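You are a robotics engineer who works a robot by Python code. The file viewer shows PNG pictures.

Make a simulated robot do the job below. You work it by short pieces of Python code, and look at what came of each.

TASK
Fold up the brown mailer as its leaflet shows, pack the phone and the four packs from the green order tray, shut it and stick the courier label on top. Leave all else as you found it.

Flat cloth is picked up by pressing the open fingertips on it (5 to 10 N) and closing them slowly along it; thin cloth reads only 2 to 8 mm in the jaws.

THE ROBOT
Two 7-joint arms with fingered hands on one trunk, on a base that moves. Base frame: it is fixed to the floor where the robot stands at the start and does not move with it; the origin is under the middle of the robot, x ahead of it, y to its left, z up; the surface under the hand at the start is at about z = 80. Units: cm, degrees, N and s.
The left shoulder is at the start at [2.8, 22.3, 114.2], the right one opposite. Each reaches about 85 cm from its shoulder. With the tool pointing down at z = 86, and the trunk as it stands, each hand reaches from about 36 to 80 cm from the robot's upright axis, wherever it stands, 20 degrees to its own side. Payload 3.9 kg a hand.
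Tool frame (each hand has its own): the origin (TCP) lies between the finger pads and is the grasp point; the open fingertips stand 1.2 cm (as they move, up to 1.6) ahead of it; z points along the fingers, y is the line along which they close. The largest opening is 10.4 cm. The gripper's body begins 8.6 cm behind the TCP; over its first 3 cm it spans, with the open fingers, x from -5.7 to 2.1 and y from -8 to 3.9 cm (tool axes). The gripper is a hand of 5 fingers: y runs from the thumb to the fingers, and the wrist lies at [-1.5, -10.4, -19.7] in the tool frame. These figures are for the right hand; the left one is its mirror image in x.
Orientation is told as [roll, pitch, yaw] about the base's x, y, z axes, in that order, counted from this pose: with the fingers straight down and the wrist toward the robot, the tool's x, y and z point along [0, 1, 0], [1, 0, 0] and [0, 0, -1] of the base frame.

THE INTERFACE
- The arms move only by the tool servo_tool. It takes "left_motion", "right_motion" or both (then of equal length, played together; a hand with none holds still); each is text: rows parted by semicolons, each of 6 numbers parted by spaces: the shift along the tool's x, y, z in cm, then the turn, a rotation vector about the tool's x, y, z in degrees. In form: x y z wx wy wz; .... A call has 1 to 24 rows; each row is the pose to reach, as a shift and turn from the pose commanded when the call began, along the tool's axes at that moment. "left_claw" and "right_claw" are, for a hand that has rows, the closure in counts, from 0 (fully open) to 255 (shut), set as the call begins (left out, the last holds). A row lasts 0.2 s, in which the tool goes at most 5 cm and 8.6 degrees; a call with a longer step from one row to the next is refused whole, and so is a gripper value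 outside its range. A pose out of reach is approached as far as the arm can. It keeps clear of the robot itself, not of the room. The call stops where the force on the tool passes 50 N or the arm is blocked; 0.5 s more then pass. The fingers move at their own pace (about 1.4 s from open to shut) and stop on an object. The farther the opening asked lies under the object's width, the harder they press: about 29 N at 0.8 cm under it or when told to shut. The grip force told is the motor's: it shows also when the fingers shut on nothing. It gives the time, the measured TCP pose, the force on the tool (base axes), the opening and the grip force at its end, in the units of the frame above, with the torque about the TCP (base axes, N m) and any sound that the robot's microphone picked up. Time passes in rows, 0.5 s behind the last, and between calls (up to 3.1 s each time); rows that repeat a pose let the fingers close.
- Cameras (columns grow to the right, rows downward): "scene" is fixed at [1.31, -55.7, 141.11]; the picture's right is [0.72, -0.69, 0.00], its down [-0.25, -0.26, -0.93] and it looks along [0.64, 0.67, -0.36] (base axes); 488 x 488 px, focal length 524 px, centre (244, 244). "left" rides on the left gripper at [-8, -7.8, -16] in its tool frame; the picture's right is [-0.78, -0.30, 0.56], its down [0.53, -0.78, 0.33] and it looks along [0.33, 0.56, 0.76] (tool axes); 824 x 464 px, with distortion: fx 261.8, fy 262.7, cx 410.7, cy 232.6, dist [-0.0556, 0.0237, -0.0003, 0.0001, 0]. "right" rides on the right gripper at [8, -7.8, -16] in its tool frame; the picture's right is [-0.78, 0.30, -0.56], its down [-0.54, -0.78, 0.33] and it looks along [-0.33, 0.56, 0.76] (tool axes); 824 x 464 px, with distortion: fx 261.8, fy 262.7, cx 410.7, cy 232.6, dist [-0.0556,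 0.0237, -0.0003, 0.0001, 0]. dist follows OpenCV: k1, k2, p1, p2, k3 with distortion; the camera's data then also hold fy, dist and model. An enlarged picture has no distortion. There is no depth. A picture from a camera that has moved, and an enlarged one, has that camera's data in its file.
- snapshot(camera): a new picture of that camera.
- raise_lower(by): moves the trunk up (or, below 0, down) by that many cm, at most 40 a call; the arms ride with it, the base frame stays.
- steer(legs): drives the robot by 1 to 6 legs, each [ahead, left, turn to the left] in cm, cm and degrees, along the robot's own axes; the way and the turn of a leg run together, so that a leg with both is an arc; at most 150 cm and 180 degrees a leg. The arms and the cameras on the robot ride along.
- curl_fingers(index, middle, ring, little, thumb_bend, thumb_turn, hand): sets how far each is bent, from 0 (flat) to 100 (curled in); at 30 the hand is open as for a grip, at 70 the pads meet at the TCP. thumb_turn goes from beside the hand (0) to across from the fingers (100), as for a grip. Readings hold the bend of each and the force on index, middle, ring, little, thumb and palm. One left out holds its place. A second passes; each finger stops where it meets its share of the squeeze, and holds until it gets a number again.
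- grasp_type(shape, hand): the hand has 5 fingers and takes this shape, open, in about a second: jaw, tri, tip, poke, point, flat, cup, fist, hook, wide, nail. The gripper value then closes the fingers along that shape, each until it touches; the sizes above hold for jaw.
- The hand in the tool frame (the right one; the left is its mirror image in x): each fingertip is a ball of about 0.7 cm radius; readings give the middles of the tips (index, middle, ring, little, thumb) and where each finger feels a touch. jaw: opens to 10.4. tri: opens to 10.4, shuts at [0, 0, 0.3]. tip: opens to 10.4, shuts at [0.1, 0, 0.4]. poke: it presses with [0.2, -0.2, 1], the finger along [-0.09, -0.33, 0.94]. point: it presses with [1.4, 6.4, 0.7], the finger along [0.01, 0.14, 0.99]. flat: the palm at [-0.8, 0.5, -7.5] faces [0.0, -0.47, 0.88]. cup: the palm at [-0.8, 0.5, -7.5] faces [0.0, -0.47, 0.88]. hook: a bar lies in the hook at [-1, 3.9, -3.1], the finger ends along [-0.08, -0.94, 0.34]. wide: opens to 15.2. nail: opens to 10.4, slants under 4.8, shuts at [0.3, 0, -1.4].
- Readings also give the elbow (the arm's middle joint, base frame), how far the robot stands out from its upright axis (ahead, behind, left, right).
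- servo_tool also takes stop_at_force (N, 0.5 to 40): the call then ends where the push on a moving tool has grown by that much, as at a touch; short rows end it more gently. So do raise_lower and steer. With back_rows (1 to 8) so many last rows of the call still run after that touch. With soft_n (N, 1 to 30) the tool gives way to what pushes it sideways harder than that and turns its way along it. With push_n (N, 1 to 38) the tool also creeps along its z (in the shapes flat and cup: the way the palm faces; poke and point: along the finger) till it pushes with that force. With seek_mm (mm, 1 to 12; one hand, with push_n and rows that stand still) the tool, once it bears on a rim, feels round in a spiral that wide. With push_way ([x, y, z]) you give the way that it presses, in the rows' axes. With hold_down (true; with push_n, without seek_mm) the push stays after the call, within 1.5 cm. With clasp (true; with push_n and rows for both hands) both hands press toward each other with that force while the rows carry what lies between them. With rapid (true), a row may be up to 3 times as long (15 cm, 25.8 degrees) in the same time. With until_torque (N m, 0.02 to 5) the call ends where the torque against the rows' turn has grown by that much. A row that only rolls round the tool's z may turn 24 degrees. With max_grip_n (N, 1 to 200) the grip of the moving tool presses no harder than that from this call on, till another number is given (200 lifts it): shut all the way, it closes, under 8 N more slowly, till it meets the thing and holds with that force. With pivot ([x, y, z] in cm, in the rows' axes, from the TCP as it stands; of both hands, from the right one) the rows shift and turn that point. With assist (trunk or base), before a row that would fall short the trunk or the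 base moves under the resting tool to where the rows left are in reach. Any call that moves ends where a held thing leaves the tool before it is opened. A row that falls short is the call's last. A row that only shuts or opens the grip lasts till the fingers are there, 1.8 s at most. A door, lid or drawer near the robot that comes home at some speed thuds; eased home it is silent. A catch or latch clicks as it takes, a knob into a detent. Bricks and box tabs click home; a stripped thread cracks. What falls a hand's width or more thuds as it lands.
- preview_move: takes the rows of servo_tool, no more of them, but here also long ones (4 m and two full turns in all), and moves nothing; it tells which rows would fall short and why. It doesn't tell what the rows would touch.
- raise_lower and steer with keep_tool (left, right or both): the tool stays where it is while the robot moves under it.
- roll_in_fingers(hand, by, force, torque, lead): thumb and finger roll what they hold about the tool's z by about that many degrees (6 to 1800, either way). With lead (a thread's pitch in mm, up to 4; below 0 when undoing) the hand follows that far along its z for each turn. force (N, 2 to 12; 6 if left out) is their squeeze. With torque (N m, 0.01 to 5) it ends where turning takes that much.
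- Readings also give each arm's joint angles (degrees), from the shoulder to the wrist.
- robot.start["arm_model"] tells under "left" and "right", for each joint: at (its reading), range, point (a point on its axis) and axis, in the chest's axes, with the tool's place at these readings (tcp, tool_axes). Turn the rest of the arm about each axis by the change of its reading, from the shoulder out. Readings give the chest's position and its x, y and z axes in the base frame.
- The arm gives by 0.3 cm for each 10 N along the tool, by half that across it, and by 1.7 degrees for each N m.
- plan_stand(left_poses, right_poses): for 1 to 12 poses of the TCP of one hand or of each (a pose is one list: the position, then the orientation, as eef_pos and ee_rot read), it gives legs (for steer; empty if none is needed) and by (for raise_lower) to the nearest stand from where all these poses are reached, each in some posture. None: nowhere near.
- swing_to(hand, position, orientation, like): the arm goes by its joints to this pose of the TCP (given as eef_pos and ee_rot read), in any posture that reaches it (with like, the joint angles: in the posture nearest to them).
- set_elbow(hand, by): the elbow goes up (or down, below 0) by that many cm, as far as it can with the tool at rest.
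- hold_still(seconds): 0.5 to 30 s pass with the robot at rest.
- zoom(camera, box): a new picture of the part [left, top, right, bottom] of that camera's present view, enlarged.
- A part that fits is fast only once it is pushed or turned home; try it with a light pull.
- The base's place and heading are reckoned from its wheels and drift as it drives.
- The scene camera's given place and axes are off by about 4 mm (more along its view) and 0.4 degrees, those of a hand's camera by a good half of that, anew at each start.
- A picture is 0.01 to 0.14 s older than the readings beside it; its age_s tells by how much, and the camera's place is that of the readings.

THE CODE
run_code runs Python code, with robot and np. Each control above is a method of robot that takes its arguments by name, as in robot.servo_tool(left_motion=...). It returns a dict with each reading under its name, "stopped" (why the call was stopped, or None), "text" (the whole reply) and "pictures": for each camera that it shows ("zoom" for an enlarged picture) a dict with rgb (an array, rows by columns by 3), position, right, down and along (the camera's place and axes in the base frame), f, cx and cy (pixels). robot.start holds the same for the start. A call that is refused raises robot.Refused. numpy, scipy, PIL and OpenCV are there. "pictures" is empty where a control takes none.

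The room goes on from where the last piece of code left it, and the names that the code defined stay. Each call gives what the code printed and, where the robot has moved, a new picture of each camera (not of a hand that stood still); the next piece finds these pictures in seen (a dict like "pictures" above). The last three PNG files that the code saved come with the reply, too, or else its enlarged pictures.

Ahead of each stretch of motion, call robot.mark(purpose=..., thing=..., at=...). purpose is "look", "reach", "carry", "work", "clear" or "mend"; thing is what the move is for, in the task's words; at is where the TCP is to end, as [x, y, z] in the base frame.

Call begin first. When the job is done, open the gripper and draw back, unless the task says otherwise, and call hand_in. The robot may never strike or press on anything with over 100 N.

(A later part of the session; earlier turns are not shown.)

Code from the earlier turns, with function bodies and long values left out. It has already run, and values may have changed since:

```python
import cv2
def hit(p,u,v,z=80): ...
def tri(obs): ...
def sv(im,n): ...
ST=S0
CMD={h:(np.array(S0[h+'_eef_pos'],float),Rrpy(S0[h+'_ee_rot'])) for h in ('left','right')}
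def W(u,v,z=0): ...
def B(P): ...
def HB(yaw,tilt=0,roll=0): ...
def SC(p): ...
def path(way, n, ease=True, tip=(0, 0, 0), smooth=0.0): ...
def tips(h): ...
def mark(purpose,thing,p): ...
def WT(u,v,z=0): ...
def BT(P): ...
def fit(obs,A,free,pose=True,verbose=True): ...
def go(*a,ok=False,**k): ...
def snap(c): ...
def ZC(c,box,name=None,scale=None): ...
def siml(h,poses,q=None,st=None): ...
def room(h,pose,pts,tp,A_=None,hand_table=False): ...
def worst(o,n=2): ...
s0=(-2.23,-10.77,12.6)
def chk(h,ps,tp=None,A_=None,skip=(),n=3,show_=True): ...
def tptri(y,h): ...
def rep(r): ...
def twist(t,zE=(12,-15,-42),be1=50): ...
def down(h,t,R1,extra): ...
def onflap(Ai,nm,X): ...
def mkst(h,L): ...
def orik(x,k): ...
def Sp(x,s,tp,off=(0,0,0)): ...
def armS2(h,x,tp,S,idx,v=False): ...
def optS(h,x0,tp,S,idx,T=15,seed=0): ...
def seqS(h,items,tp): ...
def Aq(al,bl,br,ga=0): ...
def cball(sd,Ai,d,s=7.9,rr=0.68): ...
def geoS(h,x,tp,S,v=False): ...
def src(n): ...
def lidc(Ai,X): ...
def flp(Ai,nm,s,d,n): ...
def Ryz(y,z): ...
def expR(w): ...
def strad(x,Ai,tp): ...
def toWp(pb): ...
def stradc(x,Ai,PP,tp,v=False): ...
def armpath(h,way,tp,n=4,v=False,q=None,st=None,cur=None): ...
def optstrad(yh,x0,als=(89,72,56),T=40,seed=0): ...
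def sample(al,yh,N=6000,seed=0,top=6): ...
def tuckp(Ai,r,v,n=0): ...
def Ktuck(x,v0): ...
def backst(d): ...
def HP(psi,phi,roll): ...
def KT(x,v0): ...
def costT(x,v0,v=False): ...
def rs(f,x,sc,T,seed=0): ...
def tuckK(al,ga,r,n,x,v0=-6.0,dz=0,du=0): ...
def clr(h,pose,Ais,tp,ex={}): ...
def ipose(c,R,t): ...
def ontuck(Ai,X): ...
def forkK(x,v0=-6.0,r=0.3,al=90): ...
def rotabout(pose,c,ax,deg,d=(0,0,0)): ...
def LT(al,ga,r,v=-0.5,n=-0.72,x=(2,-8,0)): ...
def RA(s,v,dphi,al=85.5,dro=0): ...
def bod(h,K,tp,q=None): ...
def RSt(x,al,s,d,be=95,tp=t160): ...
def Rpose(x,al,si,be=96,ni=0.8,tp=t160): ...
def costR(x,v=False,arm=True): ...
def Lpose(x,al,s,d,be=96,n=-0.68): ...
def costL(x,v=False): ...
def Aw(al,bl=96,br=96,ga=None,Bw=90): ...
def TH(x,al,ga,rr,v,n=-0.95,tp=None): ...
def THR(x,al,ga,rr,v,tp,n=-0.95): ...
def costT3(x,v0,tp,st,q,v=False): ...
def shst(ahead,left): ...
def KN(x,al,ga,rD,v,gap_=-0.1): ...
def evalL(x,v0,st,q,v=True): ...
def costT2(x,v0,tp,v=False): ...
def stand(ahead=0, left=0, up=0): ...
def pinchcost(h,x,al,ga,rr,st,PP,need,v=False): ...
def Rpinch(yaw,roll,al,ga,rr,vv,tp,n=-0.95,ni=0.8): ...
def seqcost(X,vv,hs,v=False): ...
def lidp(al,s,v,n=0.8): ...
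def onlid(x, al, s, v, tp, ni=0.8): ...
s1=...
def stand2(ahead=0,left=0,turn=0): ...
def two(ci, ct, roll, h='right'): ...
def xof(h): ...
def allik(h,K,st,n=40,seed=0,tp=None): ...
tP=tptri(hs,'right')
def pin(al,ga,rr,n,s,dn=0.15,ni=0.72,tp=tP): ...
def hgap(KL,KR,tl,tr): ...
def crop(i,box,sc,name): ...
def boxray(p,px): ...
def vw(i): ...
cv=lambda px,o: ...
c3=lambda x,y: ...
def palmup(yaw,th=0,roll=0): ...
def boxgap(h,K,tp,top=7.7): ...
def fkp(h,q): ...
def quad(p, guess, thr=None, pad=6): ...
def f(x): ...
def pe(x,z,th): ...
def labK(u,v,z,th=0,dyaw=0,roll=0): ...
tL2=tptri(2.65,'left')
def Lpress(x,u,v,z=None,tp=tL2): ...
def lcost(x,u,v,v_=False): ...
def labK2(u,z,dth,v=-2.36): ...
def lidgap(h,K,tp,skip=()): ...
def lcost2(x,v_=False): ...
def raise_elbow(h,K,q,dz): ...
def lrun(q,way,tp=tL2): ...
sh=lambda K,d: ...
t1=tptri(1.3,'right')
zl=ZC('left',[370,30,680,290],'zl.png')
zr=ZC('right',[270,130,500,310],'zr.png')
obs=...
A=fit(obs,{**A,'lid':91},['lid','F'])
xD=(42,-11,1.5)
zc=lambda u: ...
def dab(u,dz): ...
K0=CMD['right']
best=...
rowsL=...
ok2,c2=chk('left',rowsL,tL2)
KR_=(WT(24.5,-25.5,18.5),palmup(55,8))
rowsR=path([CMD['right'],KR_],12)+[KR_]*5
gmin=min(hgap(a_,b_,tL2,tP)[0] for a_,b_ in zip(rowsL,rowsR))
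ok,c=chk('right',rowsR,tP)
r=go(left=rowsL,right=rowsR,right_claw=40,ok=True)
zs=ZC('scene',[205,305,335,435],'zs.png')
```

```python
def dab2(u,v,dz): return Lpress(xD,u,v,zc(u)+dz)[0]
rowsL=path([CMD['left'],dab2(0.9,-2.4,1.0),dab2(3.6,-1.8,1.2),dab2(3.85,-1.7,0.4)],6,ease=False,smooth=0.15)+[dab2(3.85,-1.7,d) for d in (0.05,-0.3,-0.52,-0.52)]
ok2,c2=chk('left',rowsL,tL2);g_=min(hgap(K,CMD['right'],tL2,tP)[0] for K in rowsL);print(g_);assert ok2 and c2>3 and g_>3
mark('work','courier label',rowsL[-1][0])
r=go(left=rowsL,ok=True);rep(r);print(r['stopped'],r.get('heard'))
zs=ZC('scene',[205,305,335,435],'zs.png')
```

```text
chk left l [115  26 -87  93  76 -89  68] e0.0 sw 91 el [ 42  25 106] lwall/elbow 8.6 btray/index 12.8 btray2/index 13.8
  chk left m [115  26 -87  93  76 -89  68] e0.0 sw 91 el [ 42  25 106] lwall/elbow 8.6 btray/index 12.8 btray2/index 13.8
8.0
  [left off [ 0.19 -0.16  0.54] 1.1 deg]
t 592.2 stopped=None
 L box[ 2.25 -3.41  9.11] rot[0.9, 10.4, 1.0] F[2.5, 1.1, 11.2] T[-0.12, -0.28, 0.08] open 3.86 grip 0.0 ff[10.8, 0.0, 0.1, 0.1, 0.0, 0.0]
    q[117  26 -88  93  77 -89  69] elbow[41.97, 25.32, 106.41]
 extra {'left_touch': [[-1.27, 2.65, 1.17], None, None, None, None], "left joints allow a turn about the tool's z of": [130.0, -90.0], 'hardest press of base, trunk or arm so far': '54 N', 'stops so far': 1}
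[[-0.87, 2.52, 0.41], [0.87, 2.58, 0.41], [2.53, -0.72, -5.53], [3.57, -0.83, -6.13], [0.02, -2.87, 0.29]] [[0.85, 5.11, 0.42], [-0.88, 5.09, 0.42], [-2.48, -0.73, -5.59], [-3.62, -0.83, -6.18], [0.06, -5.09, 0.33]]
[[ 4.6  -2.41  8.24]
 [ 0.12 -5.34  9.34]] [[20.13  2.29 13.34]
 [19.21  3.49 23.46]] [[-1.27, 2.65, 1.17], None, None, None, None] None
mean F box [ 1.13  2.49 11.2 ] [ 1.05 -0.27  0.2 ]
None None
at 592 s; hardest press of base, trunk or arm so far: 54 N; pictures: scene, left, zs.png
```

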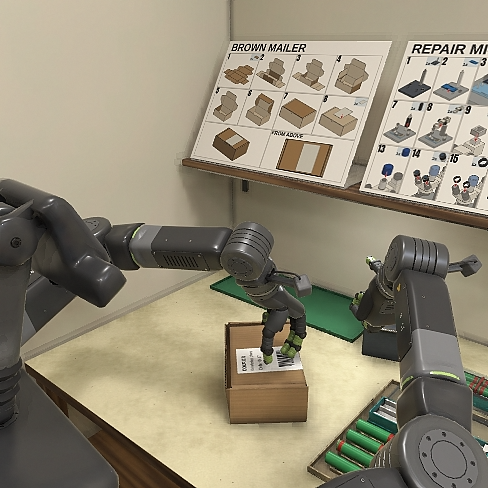

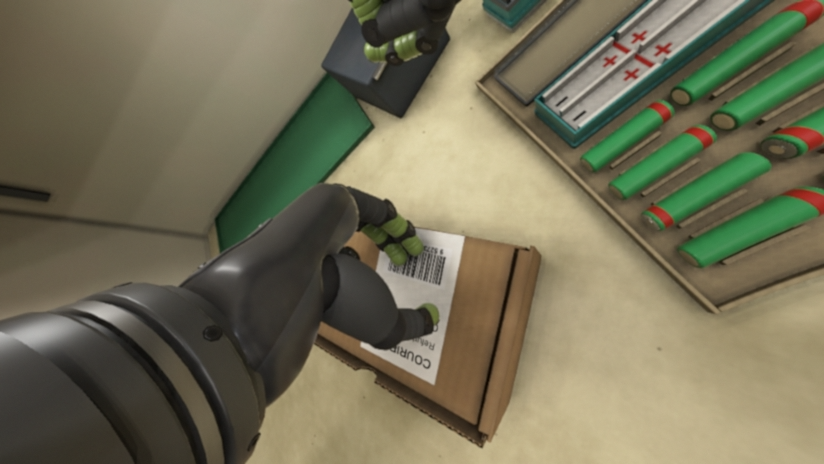

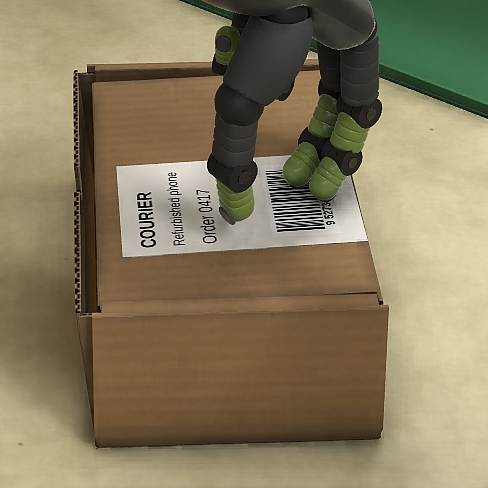

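```python
tLo=tptri(5.05,'left');K0=CMD['left'];best=None
for p_,x_ in [((14,3,18),(35,-14,0)),((13,1,19),(40,-12,2)),((15,4,17),(25,-12,-3))]:
    KL_=(WT(*p_),HB(*x_));rr_=path([K0,(K0[0]+[0,0.5,4.5],K0[1]),KL_],10,smooth=0.4);oo=siml('left',rr_);cc=min((min(room('left',K,o[2],tLo).items(),key=lambda kv:kv[1]) for o,K in zip(oo,rr_)),key=lambda kv:kv[1])
    print(p_,cc,lidgap('left',KL_,tLo),oo[-1][0].round(),[lidgap('left',K,tptri(min(5.05,2.65+0.74*(i+1)),'left'))[0] for i,K in enumerate(rr_[:4])])
    if best is None or cc[1]>best[0]: best=(cc[1],rr_)
# lift first so that the opening thumb cannot touch the lid
KL_=best[1][-1];K1=(K0[0]+[0,0,1.8],K0[1]);rowsL=[K1]+path([K1,(K0[0]+[0,0.7,5],K0[1]),KL_],9,smooth=0.4)
print([lidgap('left',K,tptri(min(5.05,2.65+0.74*(i+1)),'left')) for i,K in enumerate(rowsL[:4])])
ok2,c2=chk('left',rowsL,tLo);assert ok2 and c2>3
mark('clear','brown mailer',KL_[0])
r=go(left=rowsL,left_claw=60,ok=True);rep(r);print(r['stopped'],r.get('heard'))
zs=ZC('scene',[205,305,335,435],'zs.png');pl=snap('left')
s0=robot.start['pictures']['scene']['rgb'];s1=robot.snapshot(camera='scene')['pictures']['scene']['rgb']
sv(cv2.resize(np.hstack([s0,s1]),None,fx=1.5,fy=1.5,interpolation=cv2.INTER_CUBIC),'cmp.png')
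```

```text
(14, 3, 18) ('lwall/elbow', np.float64(1.2344315149011562)) (np.float64(9.52), 'index') [123.  44. -82.  77.  87. -93.  28.] [np.float64(0.86), np.float64(2.72), np.float64(3.92), np.float64(4.57)]
(13, 1, 19) ('lwall/elbow', np.float64(1.8447159775661985)) (np.float64(9.87), 'index') [125.  43. -83.  82.  85. -95.  38.] [np.float64(0.75), np.float64(2.51), np.float64(3.89), np.float64(4.76)]
(15, 4, 17) ('lwall/elbow', np.float64(0.29679944091395694)) (np.float64(9.16), 'index') [120.  46. -79.  75.  91. -89.  15.] [np.float64(0.93), np.float64(2.8), np.float64(3.88), np.float64(4.39)]
[(np.float64(1.06), 'index'), (np.float64(2.47), 'index'), (np.float64(3.89), 'index'), (np.float64(4.86), 'index')]
  chk left l [125  43 -83  82  85 -95  38] e0.0 sw 83 el [ 36  34 108] lwall/elbow 1.8 shelf/palm 11.1 btray/index 13.5
  chk left m [125  43 -83  82  85 -95  38] e0.0 sw 83 el [ 36  34 108] lwall/elbow 1.8 shelf/palm 11.1 btray/index 13.5
Traceback (most recent call last):
  File "code498", line 9, in <module>
    ok2,c2=chk('left',rowsL,tLo);assert ok2 and c2>3
                                        ^^^^^^^^^^^^
AssertionError
at 592 s; hardest press of base, trunk or arm so far: 54 N; pictures: scene
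```

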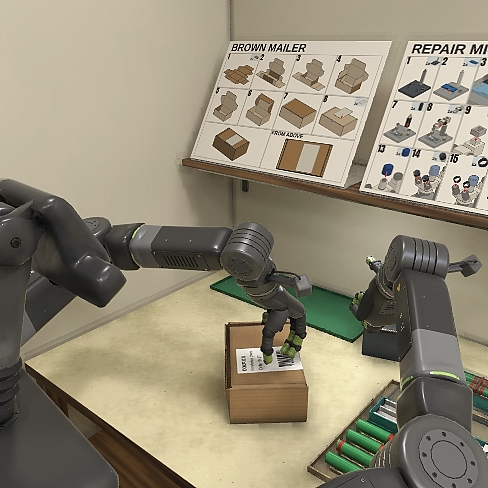

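```python
KL_=(WT(14.5,-3.5,21),HB(44,-14,3));rowsL=[K1]+path([K1,(K0[0]+[0,0.7,5],K0[1]),KL_],9,smooth=0.4)
ok2,c2=chk('left',rowsL,tLo);print(lidgap('left',KL_,tLo),hgap(KL_,CMD['right'],tLo,tP));assert ok2 and c2>3
mark('clear','brown mailer',KL_[0])
r=go(left=rowsL,left_claw=60,ok=True);rep(r);print(r['stopped'],r.get('heard'))
zs=ZC('scene',[205,305,335,435],'zs.png');pl=snap('left');zl=ZC('left',[330,110,620,350],'zl.png')
s0=robot.start['pictures']['scene']['rgb'];s1=robot.snapshot(camera='scene')['pictures']['scene']['rgb']
sv(cv2.resize(np.hstack([s0,s1]),None,fx=1.5,fy=1.5,interpolation=cv2.INTER_CUBIC),'cmp.png')
```

```text
chk left l [127  32 -84  71  84 -98  41] e0.0 sw 86 el [ 39  29 111] lwall/elbow 7.2 shelf/palm 9.0 btray/index 13.5
  chk left m [127  32 -84  71  84 -98  41] e0.0 sw 86 el [ 39  29 111] lwall/elbow 7.2 shelf/palm 9.0 btray/index 13.5
(np.float64(11.23), 'index') (np.float64(18.7), 'cam', 'wrist')
  [left off [-0.07 -0.04 -0.09] 0.4 deg]
t 594.7 stopped=None
 L box[-3.53 10.06 20.91] rot[3.0, 14.3, 2.8] F[-0.2, -0.7, 0.4] T[-0.01, -0.04, 0.0] open 7.99 grip 0.0 ff[0.0, 0.1, 0.1, 0.0, 0.0, 0.1]
    q[127  33 -84  72  85 -98  41] elbow[38.9, 28.82, 110.64]
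 extra {"left joints allow a turn about the tool's z of": [80.0, -80.0], 'hardest press of base, trunk or arm so far': '54 N', 'stops so far': 1}
[[-0.88, 4.69, 0.45], [0.89, 4.76, 0.34], [2.53, -0.72, -5.53], [3.57, -0.83, -6.13], [0.08, -4.81, 0.32]] [[0.85, 5.11, 0.42], [-0.88, 5.09, 0.42], [-2.48, -0.73, -5.59], [-3.62, -0.83, -6.18], [0.06, -5.09, 0.33]]
[[ 0.22 12.55 19.27]
 [-6.97  6.8  21.79]] [[20.39  2.47 13.42]
 [19.47  3.66 23.54]] None None
mean F box [ 0.32 -0.66  0.4 ] [ 0.5   0.04 -0.4 ]
None None
at 595 s; hardest press of base, trunk or arm so far: 54 N; pictures: scene, left, zs.png, zl.png, cmp.png
```

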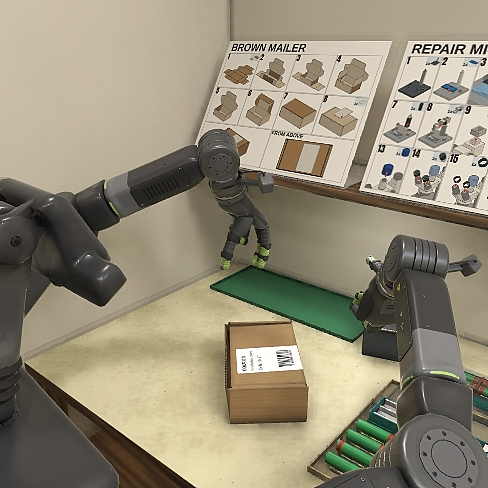

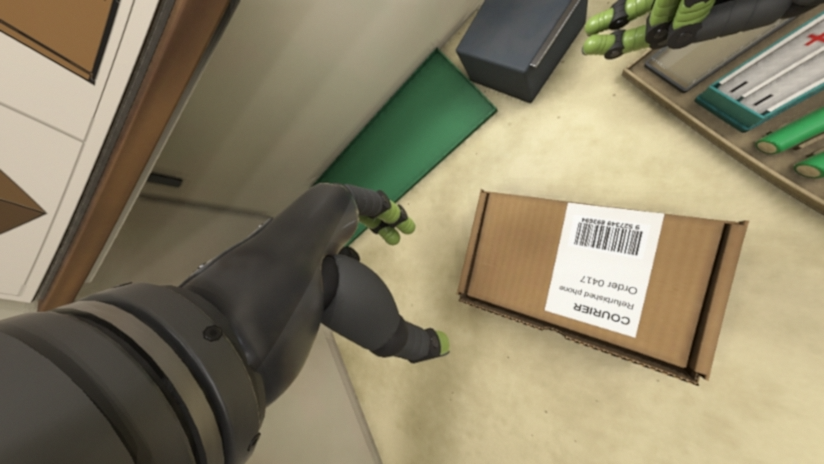

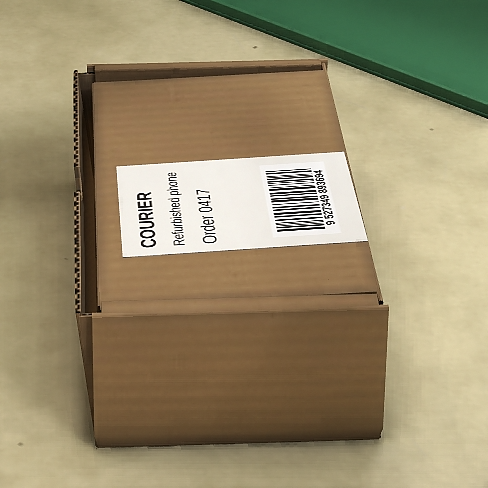

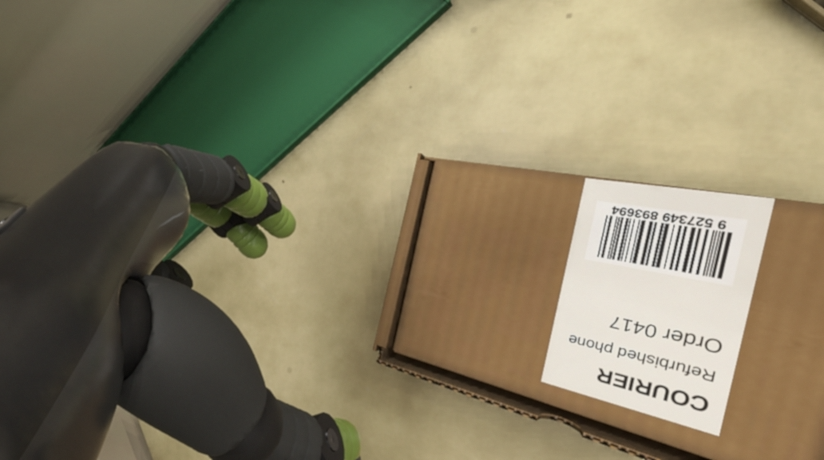

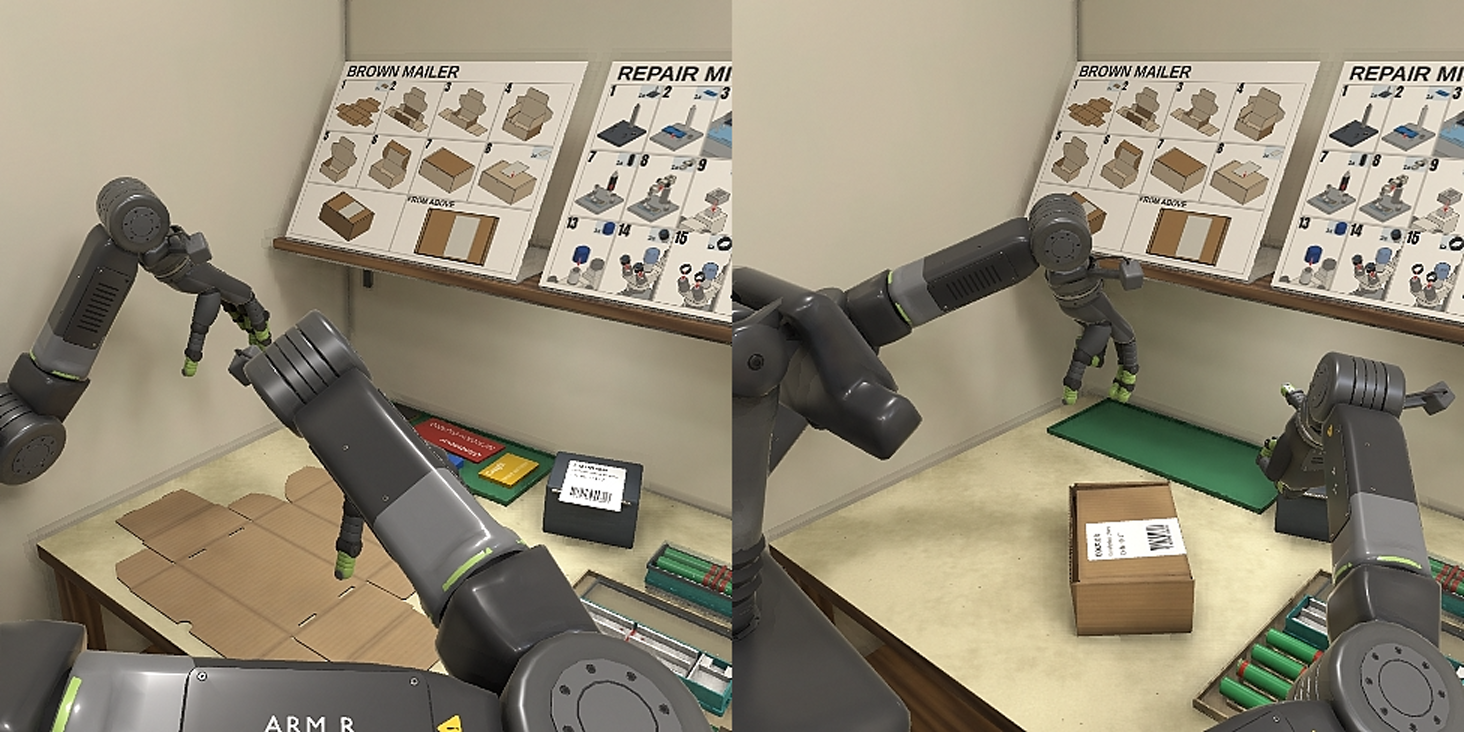

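```python
p0=SC(robot.start['pictures']['scene']);zt=ZC('scene',[200,255,380,355],'zt.png')
sv(cv2.resize(np.hstack([s0[280:400,300:488],s1[280:400,300:488]]),None,fx=4,fy=4,interpolation=cv2.INTER_CUBIC),'cmp.png')
print(BT(hit(p0,337,336.5,80)).round(1),BT(hit(p0,352,341,80)).round(1))
ZC('scene',[180,30,400,195],'leaf.png')
```

```text
[ 33.2 -14.6   0. ] [ 33.7 -18.    0. ]
at 595 s; hardest press of base, trunk or arm so far: 54 N; pictures: zt.png, cmp.png, leaf.png
```

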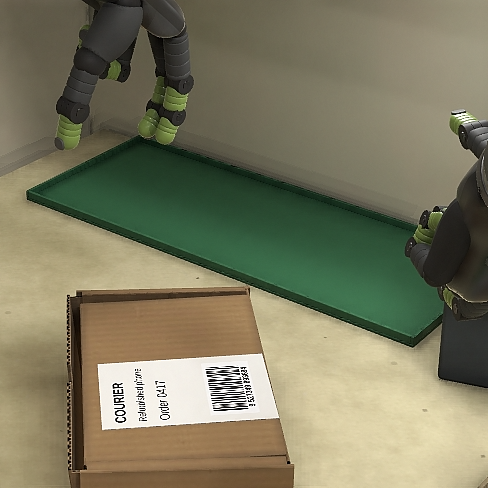

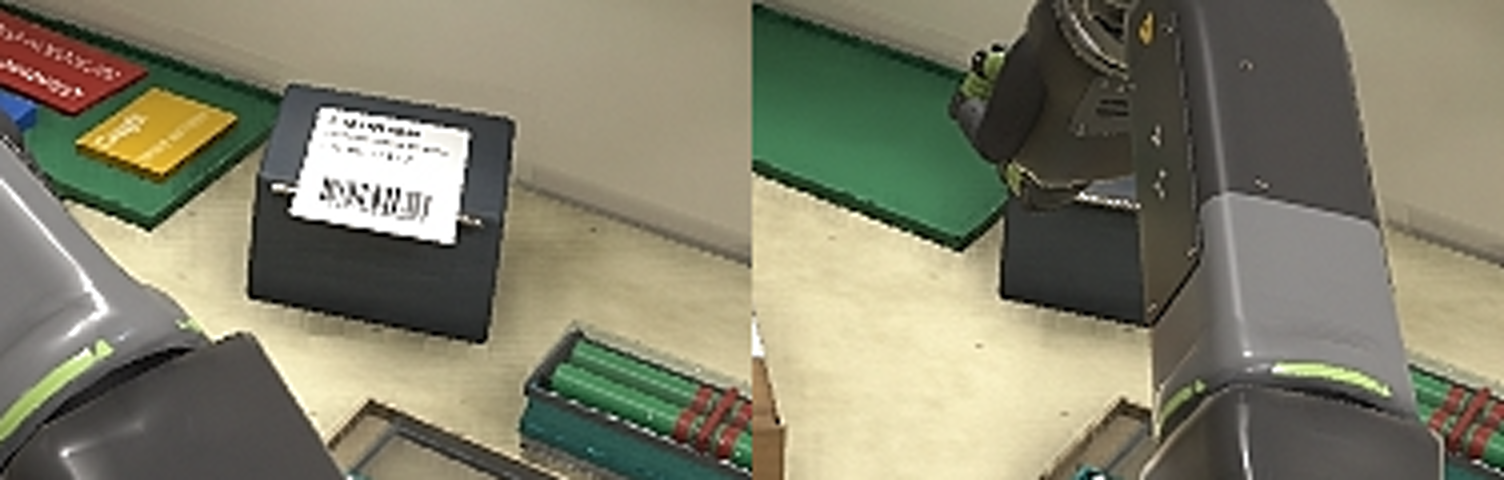

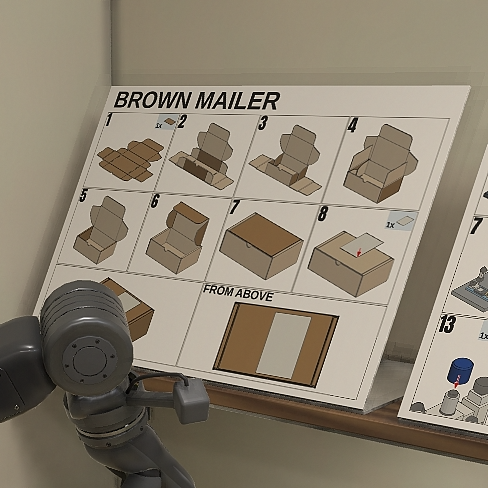

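Request:
hand_in()

```text
Handed in.
```

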